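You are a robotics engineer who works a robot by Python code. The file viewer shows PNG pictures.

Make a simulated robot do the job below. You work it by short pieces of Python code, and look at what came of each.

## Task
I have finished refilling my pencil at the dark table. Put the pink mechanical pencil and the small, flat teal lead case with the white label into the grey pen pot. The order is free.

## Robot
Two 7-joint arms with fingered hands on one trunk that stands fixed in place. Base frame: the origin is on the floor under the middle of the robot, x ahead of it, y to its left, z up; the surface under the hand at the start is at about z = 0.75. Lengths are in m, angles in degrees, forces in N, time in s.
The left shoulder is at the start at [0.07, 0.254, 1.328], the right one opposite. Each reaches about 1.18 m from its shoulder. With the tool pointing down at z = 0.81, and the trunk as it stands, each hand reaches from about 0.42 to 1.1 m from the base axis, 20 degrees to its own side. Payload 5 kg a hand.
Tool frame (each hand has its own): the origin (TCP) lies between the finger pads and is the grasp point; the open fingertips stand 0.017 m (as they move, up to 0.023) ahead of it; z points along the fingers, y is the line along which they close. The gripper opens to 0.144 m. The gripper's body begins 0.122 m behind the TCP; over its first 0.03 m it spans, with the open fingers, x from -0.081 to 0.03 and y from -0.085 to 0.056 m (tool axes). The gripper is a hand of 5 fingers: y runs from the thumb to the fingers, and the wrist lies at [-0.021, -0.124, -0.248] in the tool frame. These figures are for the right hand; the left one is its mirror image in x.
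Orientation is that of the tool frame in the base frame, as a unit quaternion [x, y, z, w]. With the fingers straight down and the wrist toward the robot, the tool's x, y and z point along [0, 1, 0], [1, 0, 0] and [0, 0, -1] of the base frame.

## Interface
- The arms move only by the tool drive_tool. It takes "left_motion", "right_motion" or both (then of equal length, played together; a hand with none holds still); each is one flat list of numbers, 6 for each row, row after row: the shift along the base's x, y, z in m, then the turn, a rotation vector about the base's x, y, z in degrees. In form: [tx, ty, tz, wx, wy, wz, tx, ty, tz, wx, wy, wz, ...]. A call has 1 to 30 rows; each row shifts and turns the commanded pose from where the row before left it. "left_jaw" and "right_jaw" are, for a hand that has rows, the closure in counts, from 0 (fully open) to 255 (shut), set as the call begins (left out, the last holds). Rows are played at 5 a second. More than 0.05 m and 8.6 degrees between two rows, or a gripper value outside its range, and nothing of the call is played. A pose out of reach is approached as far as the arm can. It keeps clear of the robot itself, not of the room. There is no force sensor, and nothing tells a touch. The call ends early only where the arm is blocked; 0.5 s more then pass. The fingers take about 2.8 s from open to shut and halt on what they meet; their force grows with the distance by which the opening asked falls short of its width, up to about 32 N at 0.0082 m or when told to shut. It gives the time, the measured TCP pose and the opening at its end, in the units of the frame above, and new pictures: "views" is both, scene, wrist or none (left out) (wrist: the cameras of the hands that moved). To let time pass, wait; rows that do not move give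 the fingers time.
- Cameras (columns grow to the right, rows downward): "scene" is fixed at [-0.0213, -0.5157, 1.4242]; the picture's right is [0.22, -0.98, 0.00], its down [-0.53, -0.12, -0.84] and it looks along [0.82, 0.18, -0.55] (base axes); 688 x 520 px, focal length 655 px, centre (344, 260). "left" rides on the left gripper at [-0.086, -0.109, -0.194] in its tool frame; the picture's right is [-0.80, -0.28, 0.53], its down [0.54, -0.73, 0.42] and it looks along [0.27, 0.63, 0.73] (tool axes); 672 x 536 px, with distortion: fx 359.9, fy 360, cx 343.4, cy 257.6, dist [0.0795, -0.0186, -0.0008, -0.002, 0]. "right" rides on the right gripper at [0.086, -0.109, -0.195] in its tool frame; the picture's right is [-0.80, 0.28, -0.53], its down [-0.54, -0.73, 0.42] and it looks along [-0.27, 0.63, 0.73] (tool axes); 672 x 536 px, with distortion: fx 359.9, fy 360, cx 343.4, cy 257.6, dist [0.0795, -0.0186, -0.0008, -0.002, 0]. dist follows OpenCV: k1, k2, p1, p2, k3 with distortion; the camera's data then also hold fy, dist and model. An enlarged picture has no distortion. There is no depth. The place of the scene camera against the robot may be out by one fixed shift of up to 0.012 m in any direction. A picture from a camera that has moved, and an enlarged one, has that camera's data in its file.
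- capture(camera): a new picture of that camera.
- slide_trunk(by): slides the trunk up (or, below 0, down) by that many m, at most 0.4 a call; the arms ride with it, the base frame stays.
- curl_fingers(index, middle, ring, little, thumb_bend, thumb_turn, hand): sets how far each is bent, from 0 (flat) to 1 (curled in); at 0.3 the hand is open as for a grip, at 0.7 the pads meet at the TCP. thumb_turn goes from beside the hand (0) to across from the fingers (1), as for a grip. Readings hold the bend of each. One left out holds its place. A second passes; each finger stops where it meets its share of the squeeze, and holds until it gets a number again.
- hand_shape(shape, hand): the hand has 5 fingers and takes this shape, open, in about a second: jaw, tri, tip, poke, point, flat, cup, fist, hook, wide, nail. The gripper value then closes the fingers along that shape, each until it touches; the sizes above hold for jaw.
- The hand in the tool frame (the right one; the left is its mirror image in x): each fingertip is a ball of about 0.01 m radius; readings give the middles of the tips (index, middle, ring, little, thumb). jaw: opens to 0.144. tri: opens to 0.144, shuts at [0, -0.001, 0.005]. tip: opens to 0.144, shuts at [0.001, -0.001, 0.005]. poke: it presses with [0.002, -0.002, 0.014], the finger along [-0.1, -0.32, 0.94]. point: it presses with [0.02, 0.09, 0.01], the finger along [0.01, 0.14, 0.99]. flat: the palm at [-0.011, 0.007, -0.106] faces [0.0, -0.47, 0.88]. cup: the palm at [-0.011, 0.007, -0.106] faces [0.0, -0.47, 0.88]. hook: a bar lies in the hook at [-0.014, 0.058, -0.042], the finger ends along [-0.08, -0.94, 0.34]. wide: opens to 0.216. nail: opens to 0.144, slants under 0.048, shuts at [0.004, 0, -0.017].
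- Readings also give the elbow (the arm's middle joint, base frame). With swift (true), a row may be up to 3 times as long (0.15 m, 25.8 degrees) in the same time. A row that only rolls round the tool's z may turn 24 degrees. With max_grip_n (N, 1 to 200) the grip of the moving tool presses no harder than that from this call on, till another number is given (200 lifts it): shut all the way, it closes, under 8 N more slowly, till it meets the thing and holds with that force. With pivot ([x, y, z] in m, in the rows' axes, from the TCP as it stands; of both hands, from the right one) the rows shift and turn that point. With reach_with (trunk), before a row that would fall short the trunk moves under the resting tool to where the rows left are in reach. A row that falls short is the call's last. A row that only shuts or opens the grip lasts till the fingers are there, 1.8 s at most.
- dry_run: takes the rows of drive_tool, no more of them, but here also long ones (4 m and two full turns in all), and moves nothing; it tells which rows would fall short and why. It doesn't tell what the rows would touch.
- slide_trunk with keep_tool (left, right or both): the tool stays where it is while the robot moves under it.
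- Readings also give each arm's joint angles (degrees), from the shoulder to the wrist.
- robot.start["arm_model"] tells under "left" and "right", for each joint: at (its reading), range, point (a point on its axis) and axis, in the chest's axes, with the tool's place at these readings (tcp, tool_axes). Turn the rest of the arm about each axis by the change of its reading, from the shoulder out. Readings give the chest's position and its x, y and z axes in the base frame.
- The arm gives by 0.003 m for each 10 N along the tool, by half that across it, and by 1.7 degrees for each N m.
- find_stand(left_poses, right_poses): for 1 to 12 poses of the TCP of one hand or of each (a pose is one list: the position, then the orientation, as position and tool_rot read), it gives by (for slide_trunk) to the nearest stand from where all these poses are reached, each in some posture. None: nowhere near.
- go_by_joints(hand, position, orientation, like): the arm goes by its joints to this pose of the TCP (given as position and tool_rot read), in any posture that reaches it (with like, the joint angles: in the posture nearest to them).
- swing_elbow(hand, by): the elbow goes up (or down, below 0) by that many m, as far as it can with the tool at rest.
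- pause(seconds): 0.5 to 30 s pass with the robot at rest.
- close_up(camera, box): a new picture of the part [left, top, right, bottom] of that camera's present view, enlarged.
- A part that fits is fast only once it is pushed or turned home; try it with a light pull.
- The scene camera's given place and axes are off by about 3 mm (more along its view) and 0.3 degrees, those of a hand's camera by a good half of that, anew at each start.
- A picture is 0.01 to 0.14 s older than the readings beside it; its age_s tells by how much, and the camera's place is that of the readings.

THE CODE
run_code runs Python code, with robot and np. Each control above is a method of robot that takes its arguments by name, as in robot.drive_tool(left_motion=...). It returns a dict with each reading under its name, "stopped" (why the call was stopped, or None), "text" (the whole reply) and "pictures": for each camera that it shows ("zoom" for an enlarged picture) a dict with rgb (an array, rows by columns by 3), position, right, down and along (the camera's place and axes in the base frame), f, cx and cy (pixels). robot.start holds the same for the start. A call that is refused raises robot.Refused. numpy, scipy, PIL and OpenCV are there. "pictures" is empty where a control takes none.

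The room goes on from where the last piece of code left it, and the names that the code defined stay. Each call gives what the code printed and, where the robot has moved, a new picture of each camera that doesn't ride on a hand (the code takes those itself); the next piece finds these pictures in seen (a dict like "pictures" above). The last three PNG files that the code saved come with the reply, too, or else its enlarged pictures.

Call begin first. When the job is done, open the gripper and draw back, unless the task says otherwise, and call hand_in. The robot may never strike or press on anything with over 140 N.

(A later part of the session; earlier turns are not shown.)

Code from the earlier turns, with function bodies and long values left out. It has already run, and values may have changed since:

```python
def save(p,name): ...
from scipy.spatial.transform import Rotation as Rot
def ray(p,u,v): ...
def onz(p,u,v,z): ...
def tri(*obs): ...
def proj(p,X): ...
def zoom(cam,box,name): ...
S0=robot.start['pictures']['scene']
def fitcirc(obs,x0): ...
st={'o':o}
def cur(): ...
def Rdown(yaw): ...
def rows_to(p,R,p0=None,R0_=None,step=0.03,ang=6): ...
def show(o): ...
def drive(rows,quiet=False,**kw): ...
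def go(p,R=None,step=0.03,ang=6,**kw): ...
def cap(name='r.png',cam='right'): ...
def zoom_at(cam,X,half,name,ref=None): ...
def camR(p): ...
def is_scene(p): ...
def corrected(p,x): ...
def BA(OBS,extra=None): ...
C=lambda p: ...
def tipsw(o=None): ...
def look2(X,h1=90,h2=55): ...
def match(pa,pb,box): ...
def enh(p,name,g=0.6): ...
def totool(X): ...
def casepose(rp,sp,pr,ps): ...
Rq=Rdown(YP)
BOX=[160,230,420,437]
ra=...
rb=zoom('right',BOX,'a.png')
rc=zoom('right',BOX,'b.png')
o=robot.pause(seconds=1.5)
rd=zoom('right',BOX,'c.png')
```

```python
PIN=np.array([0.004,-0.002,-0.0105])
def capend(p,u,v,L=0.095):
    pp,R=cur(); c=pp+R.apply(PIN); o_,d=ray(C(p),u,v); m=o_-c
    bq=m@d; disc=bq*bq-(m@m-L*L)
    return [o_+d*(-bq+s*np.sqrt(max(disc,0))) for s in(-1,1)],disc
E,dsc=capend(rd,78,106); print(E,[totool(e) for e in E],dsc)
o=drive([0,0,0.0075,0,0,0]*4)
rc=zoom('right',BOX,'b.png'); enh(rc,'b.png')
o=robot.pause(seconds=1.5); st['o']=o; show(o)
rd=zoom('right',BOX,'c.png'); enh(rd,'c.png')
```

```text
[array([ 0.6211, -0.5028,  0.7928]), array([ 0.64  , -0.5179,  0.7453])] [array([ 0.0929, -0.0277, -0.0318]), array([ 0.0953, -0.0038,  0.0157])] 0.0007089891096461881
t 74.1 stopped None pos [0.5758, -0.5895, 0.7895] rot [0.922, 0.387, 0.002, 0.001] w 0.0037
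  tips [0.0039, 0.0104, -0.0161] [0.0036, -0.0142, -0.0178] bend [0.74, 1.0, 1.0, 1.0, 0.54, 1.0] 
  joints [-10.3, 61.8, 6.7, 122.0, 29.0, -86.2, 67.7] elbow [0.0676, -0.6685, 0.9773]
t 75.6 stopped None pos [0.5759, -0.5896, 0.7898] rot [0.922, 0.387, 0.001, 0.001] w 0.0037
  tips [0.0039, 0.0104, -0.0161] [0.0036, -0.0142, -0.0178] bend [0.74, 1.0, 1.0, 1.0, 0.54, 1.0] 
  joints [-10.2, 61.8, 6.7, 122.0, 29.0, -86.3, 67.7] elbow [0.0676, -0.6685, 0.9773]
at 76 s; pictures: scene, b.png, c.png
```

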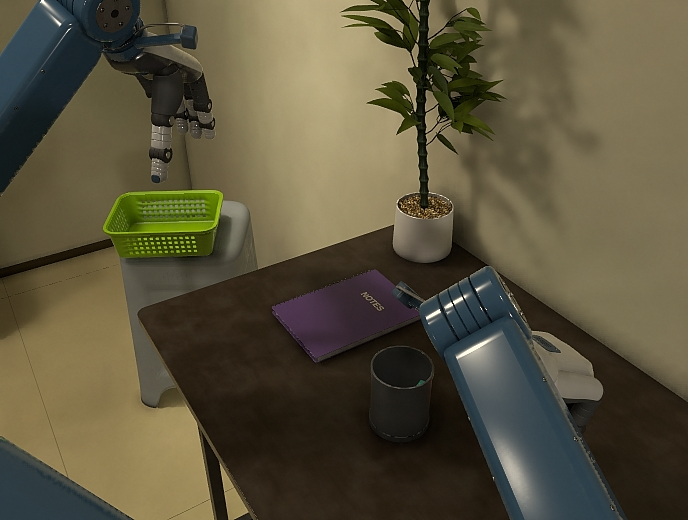

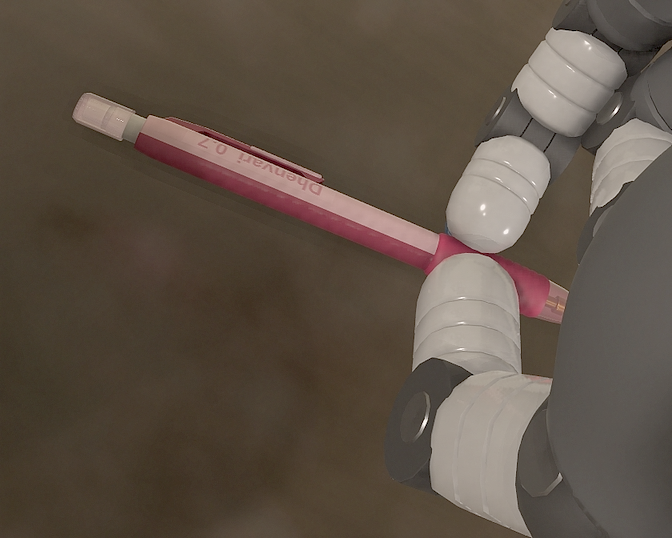

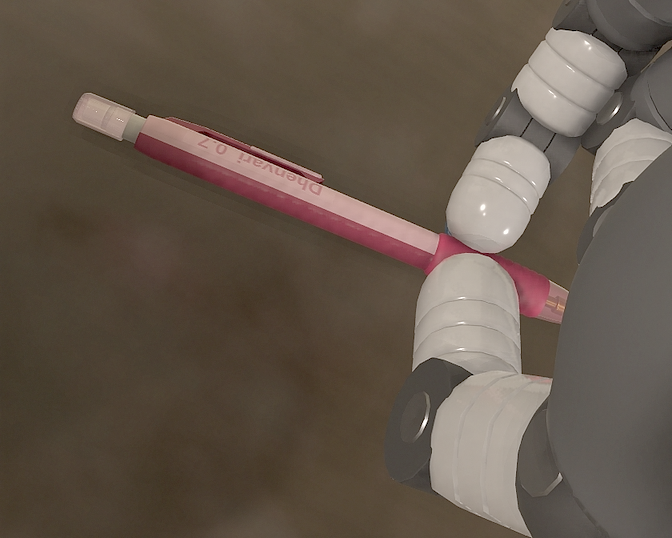

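```python
Rp=Rdown(90)*Rot.from_euler('y',-62,degrees=True)
W=[(np.array([0.60,-0.585,0.92]),Rq),(np.array([0.70,-0.49,0.96]),Rdown(35)),(np.array([0.70,-0.43,0.975]),Rdown(65)*Rot.from_euler('y',-28,degrees=True)),(np.array([0.628,-0.425,0.975]),Rp)]
def path(W,step,ang):
    p0,R0_=cur(); rw=[]
    for p,R in W:
        rw+=rows_to(p,R,p0,R0_,step=step,ang=ang); p0,R0_=p,R
    return rw
print(robot.dry_run(right_motion=path(W,1,100)+[0,0,-0.115,0,0,0])['text'])
o=drive(path(W[:2],0.014,4))
R_=cap('r.png')
rd=zoom('right',BOX,'c.png'); enh(rd,'c.png')
```

```text
every row is in reach
right fingertips at the last pose, as now bent (base frame): [[0.611, -0.413, 0.865], [0.562, -0.428, 0.91], [0.564, -0.431, 0.936], [0.565, -0.433, 0.954], [0.61, -0.438, 0.867]]
t 82.1 stopped None pos [0.6994, -0.4893, 0.96] rot [0.462, 0.887, 0.0, -0.004] w 0.0035
  tips [0.0039, 0.0104, -0.0161] [0.0036, -0.0142, -0.0178] bend [0.75, 1.0, 1.0, 1.0, 0.54, 1.0] 
  joints [33.0, 61.6, -11.4, 101.6, 79.9, -81.9, -15.4] elbow [0.2192, -0.6613, 1.0266]
at 82 s; pictures: scene, r.png, c.png
```

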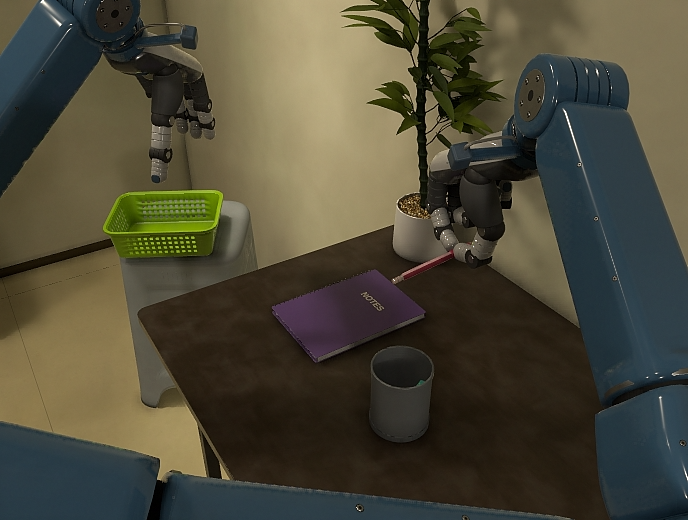

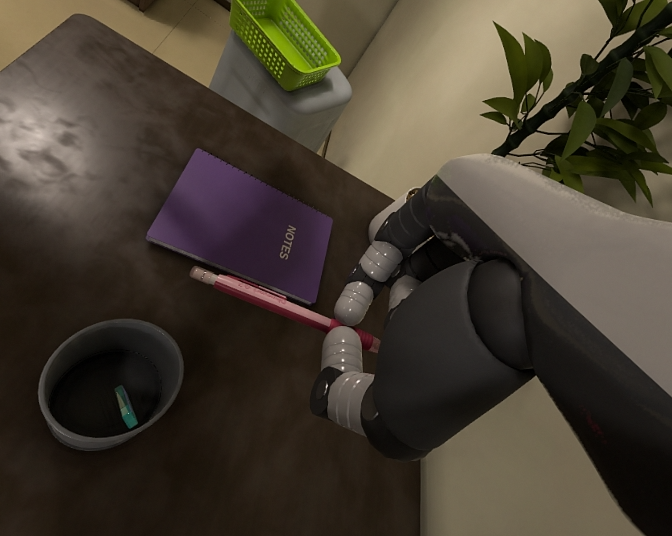

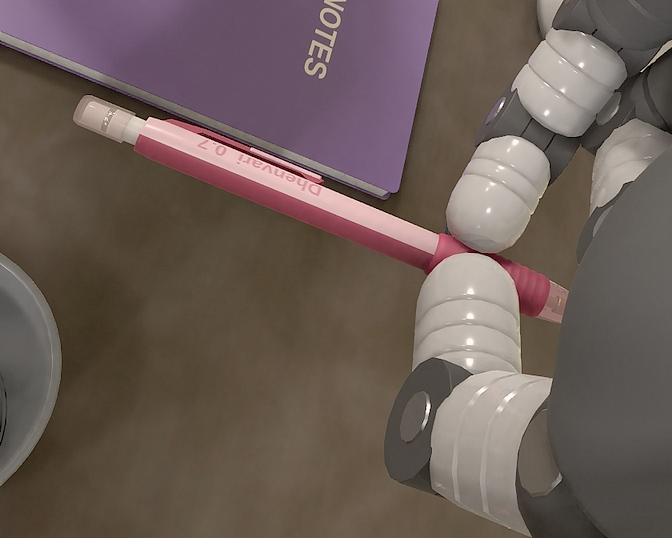

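```python
sp=zoom('scene',[380,225,490,308],'b.png')
X,e=tri((C(rd),79,108),(C(S0),393,281)); print(X,e,totool(X))
```

```text
[ 0.6382 -0.4163  0.9543] [0.00040922041072377944, 0.0004092204107238875] [ 0.0949 -0.0083  0.0064]
at 82 s; pictures: b.png
```

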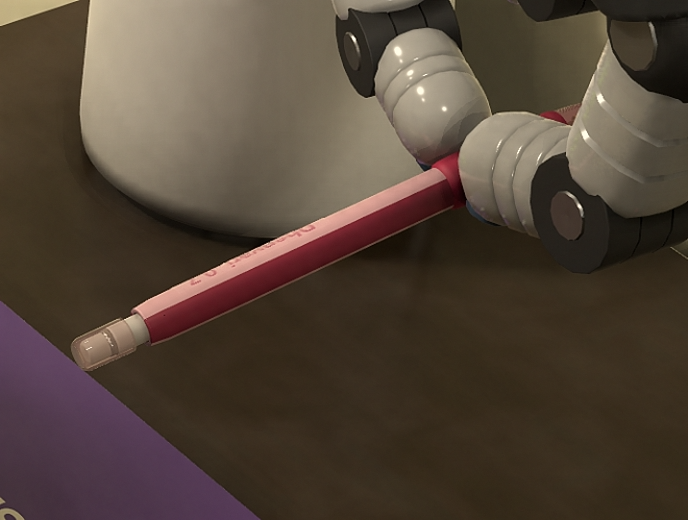

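```python
CAPT=totool(X)
W[3]=(np.array([0.627,-0.423,0.96]),Rp)
o=drive(path(W[2:],0.012,3.5))
R_=cap('r.png')
r24,s24=look2([0.60,-0.435,0.868],150,70); enh(s24,'b.png');enh(r24,'a.png')
p_,R__=cur(); E=p_+R__.apply(CAPT); print(E,proj(C(r24),E),proj(C(s24),E))
```

```text
t 87.3 stopped None pos [0.6261, -0.4226, 0.9607] rot [-0.001, 0.856, 0.001, 0.517] w 0.0035
  tips [0.0039, 0.0104, -0.0161] [0.0036, -0.0142, -0.0178] bend [0.75, 1.0, 1.0, 1.0, 0.54, 1.0] 
  joints [-17.3, 53.4, 26.6, 127.8, 91.2, -50.9, -99.4] elbow [0.0229, -0.6411, 0.9336]
[ 0.5876 -0.4309  0.8737] [349.0084 238.0989] [322.7462 272.2345]
at 87 s; pictures: scene, r.png, b.png, a.png
```

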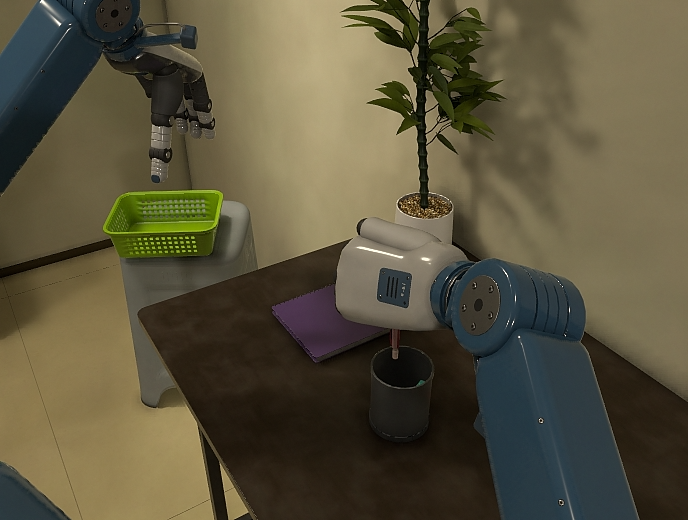

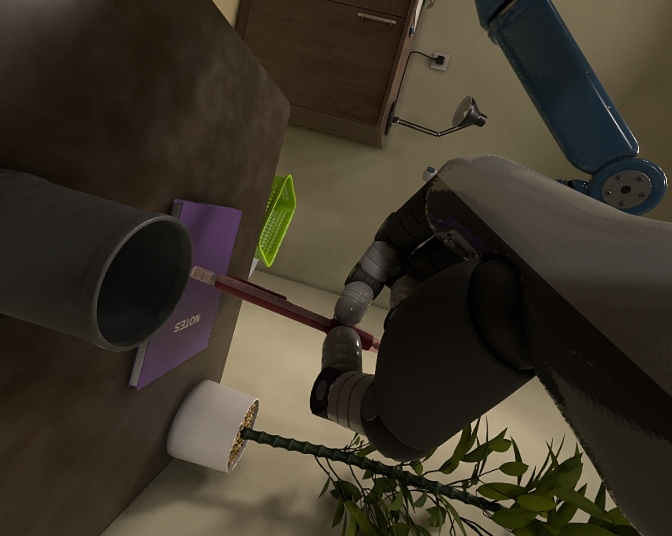

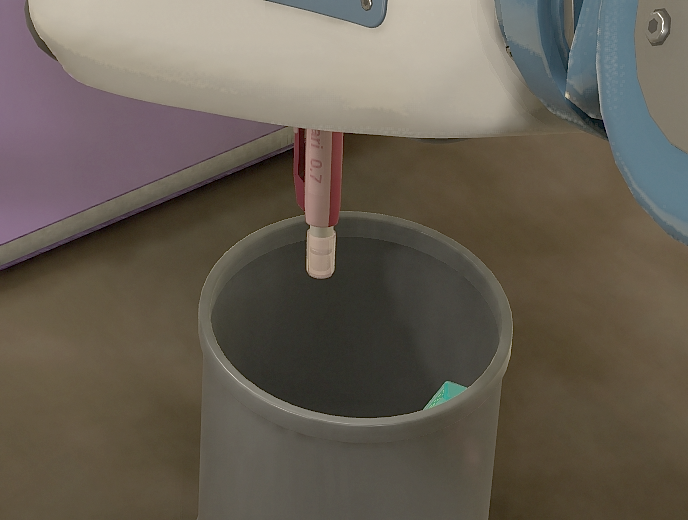

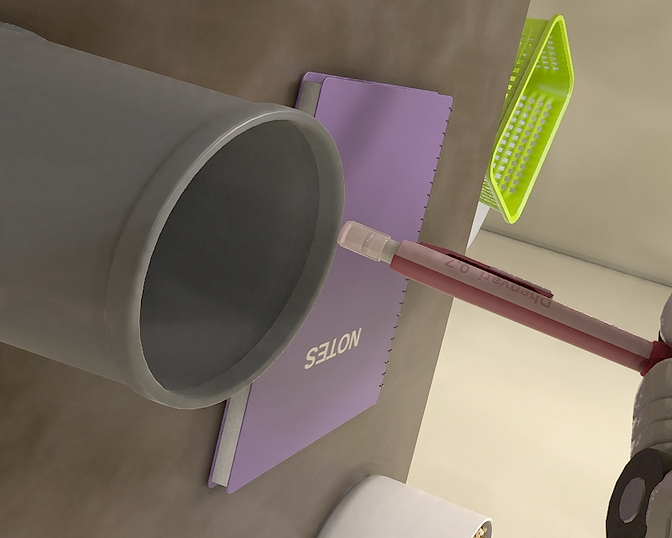

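```python
o=drive([0,0,-0.0085,0,0,0]*10)
r25=zoom_at('right',[0.605,-0.43,0.855],150,'a.png'); enh(r25,'a.png')
```

```text
t 89.8 stopped None pos [0.6266, -0.4232, 0.8756] rot [-0.001, 0.856, 0.003, 0.516] w 0.0035
  tips [0.0039, 0.0104, -0.0161] [0.0036, -0.0142, -0.0178] bend [0.75, 1.0, 1.0, 1.0, 0.54, 1.0] 
  joints [-19.7, 48.0, 21.7, 123.9, 90.2, -48.1, -109.3] elbow [-0.003, -0.6092, 0.9049]
at 90 s; pictures: scene, a.png
```

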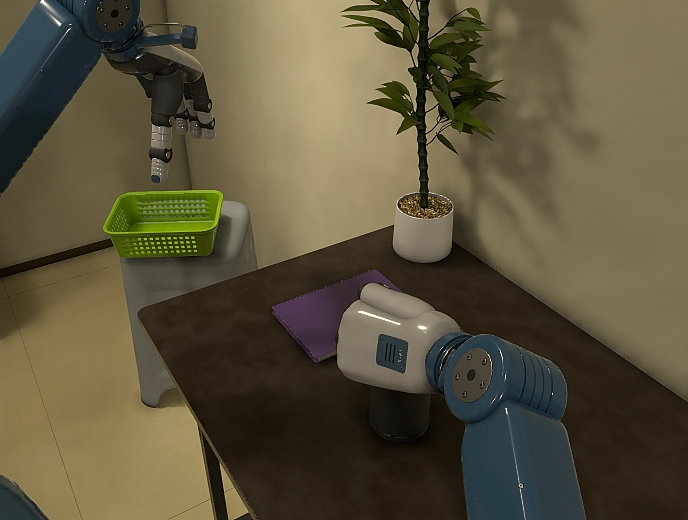

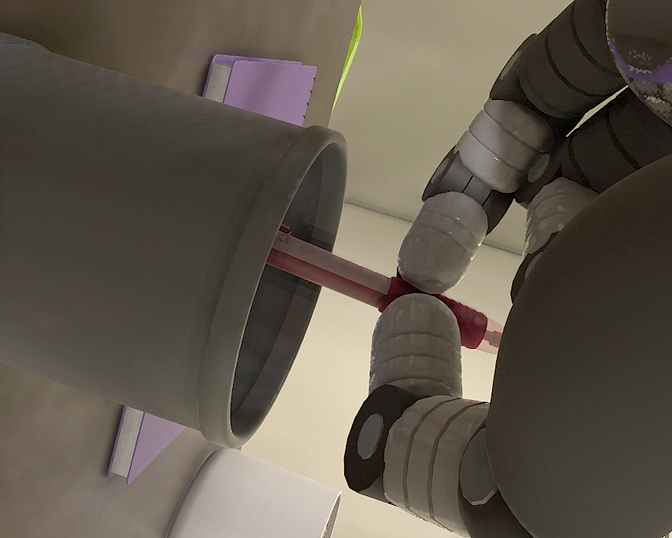

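```python
o=drive([0,0,-0.005,0,0,0]*3)
r26=zoom_at('right',[0.605,-0.43,0.855],150,'b.png'); enh(r26,'b.png')
o=drive([0.0]*6*4,right_jaw=205)
o=robot.pause(seconds=1.0); st['o']=o
r27=zoom_at('right',[0.605,-0.43,0.855],150,'a.png'); enh(r27,'a.png')
```

```text
t 90.8 stopped None pos [0.6257, -0.423, 0.8604] rot [-0.001, 0.858, 0.002, 0.514] w 0.0035
  tips [0.0039, 0.0104, -0.0161] [0.0036, -0.0142, -0.0178] bend [0.75, 1.0, 1.0, 1.0, 0.54, 1.0] 
  joints [-20.0, 47.1, 20.8, 122.9, 90.2, -47.7, -111.2] elbow [-0.0072, -0.6043, 0.8967]
t 92.9 stopped None pos [0.6257, -0.423, 0.8607] rot [-0.001, 0.858, 0.002, 0.514] w 0.0281
  tips [0.0023, 0.0249, -0.0159] [0.0027, -0.025, -0.0179] bend [0.71, 0.93, 0.95, 0.96, 0.48, 1.0] 
  joints [-20.0, 47.1, 20.8, 123.0, 90.2, -47.7, -111.1] elbow [-0.0072, -0.6043, 0.8967]
at 94 s; pictures: scene, b.png, a.png
```

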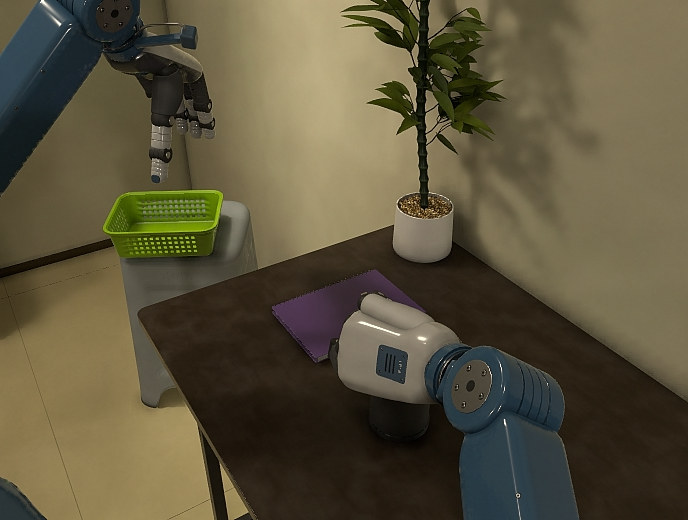

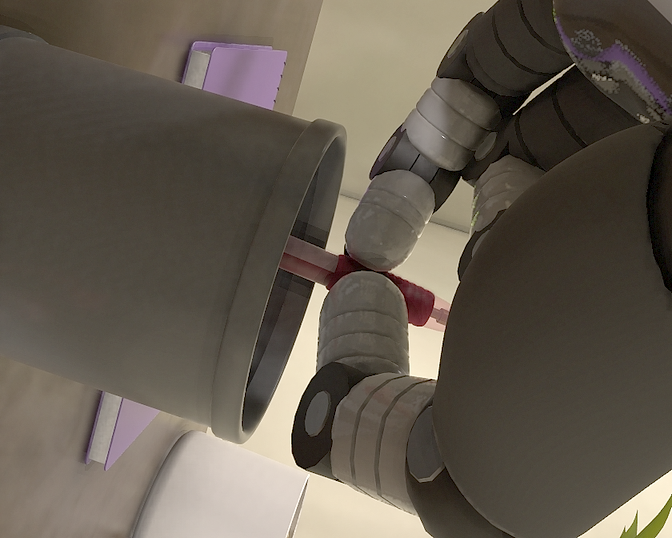

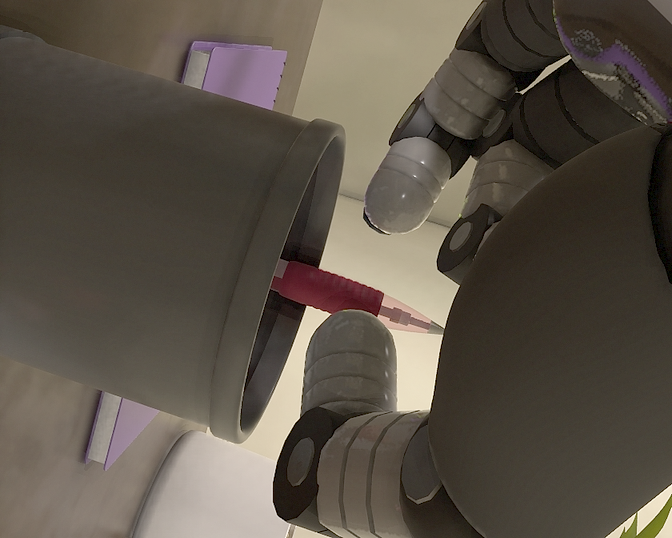

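```python
o=drive([-0.003,0,0.008,0,0,0]*3+[-0.003,0,0.018,0,0,0]*5)
R_=cap('r.png')
s28=zoom_at('scene',[0.605,-0.435,0.83],85,'b.png',C(cap(None,'scene'))); enh(s28,'b.png')
```

```text
t 96.0 stopped None pos [0.6013, -0.4231, 0.9749] rot [-0.002, 0.858, 0.001, 0.514] w 0.0281
  tips [0.0023, 0.0249, -0.0159] [0.0027, -0.025, -0.0179] bend [0.71, 0.93, 0.95, 0.96, 0.48, 1.0] 
  joints [-20.9, 52.8, 31.9, 130.8, 92.4, -52.5, -98.1] elbow [0.0039, -0.6385, 0.939]
at 96 s; pictures: scene, r.png, b.png
```

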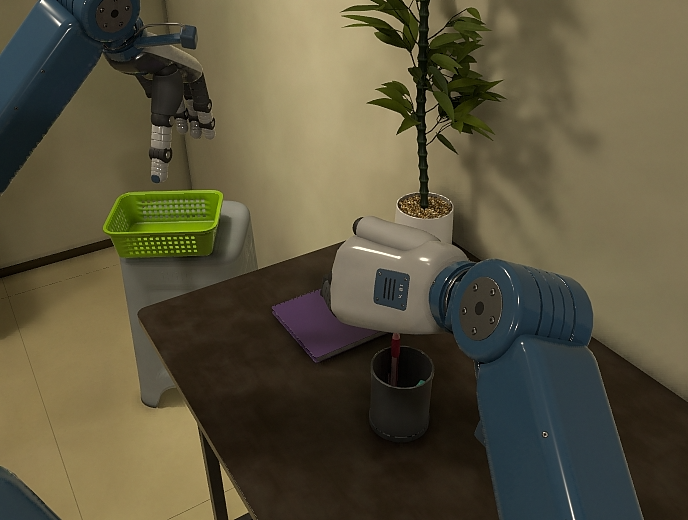

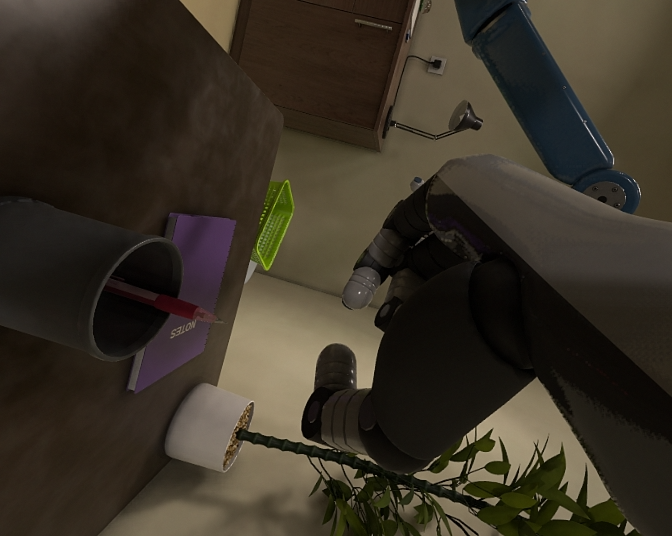

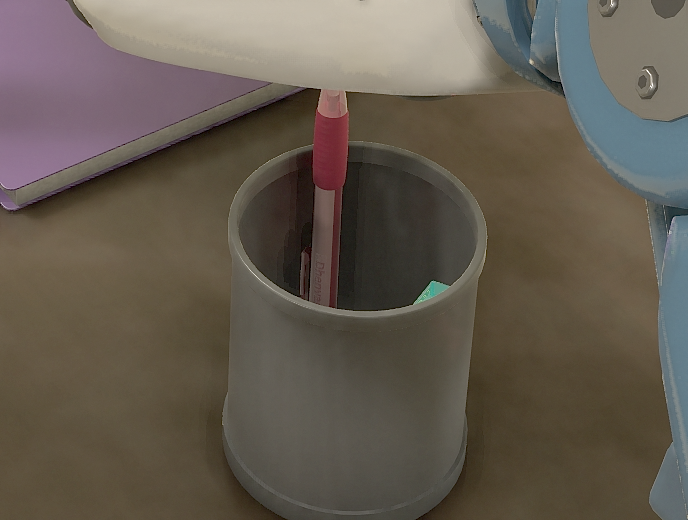

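```python
W=[(np.array([0.70,-0.43,1.0]),Rdown(65)*Rot.from_euler('y',-28,degrees=True)),(np.array([0.69,-0.49,1.0]),Rdown(25))]
o=drive(path(W,0.02,5))
r29=zoom_at('right',[0.603,-0.438,0.82],100,'a.png'); enh(r29,'a.png',0.5)
o=go([0.53,-0.61,1.04],Rdown(0),step=0.025,ang=5)
o=robot.hand_shape(shape='jaw',hand='right'); st['o']=o
o=drive([0.0]*6*3,right_jaw=0,max_grip_n=200)
o=robot.pause(seconds=2); st['o']=o; show(o)
Rf=cap('r.png')
sf=zoom('scene',[260,250,560,490],'b.png')
Sf=cap(None,'scene')
print('notebook',match(S0,Sf,(270,270,350,362)),'pot',match(S0,Sf,(365,395,437,445)),'plant',match(S0,Sf,(390,190,458,265)))
```

```text
t 100.2 stopped None pos [0.6902, -0.4922, 1.0008] rot [0.537, 0.843, -0.002, 0.0] w 0.0281
  tips [0.0023, 0.0249, -0.0159] [0.0027, -0.025, -0.0179] bend [0.71, 0.93, 0.95, 0.96, 0.48, 1.0] 
  joints [36.1, 66.8, -14.6, 106.2, 77.8, -80.2, -1.8] elbow [0.2117, -0.6813, 1.0641]
t 102.7 stopped None pos [0.5312, -0.6093, 1.0396] rot [0.708, 0.706, 0.001, 0.002] w 0.0281
  tips [0.0023, 0.0249, -0.0159] [0.0027, -0.025, -0.0179] bend [0.71, 0.93, 0.95, 0.96, 0.48, 1.0] 
  joints [-9.1, 64.7, 43.0, 121.0, 71.9, -93.4, 12.4] elbow [0.0689, -0.6868, 1.0205]
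t 104.6 stopped None pos [0.5308, -0.6092, 1.0395] rot [0.707, 0.707, 0.001, 0.002] w 0.1359
  tips [0.0093, 0.0775, 0.006] [0.0003, -0.0831, 0.0031] bend [0.32, 0.3, 0.3, 0.31, 0.34, 0.97] 
  joints [-9.0, 64.8, 42.9, 120.9, 71.9, -93.5, 12.4] elbow [0.0689, -0.6894, 1.0198]
t 106.9 stopped None pos [0.5308, -0.6092, 1.0395] rot [0.707, 0.707, 0.001, 0.002] w 0.1359
  tips [0.0093, 0.0775, 0.006] [0.0003, -0.0831, 0.0031] bend [0.31, 0.3, 0.3, 0.31, 0.34, 0.97] 
  joints [-9.0, 64.8, 42.9, 120.9, 71.9, -93.5, 12.4] elbow [0.0689, -0.6894, 1.0198]
notebook (0, 0, 0.91) pot (23, -177, 0.83) plant (0, 0, 0.97)
at 109 s; pictures: scene, a.png, r.png, b.png
```

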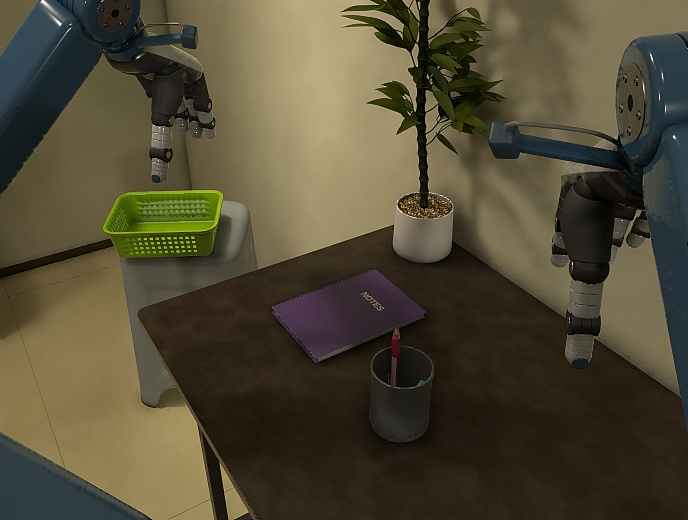

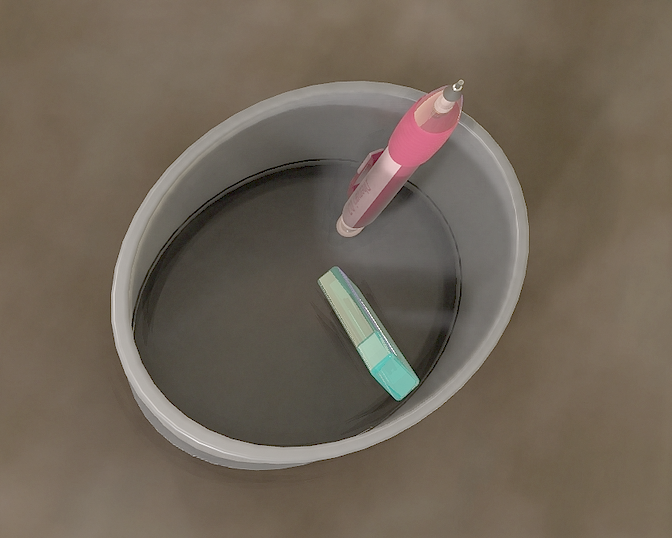

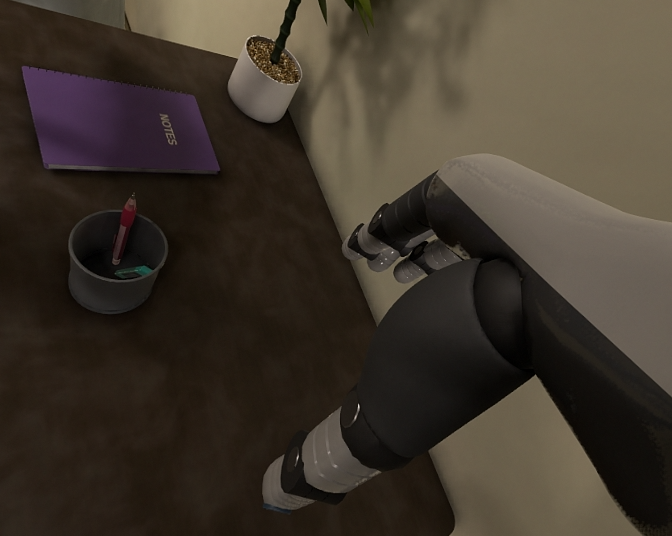

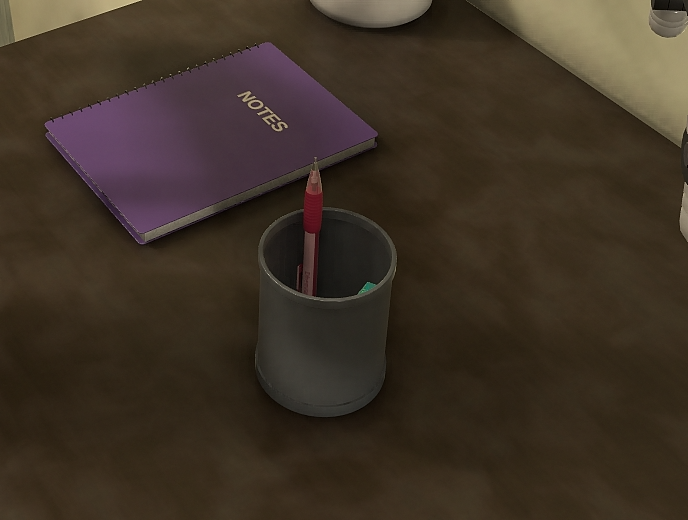

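Request:
hand_in()

```text
Handed in.
```

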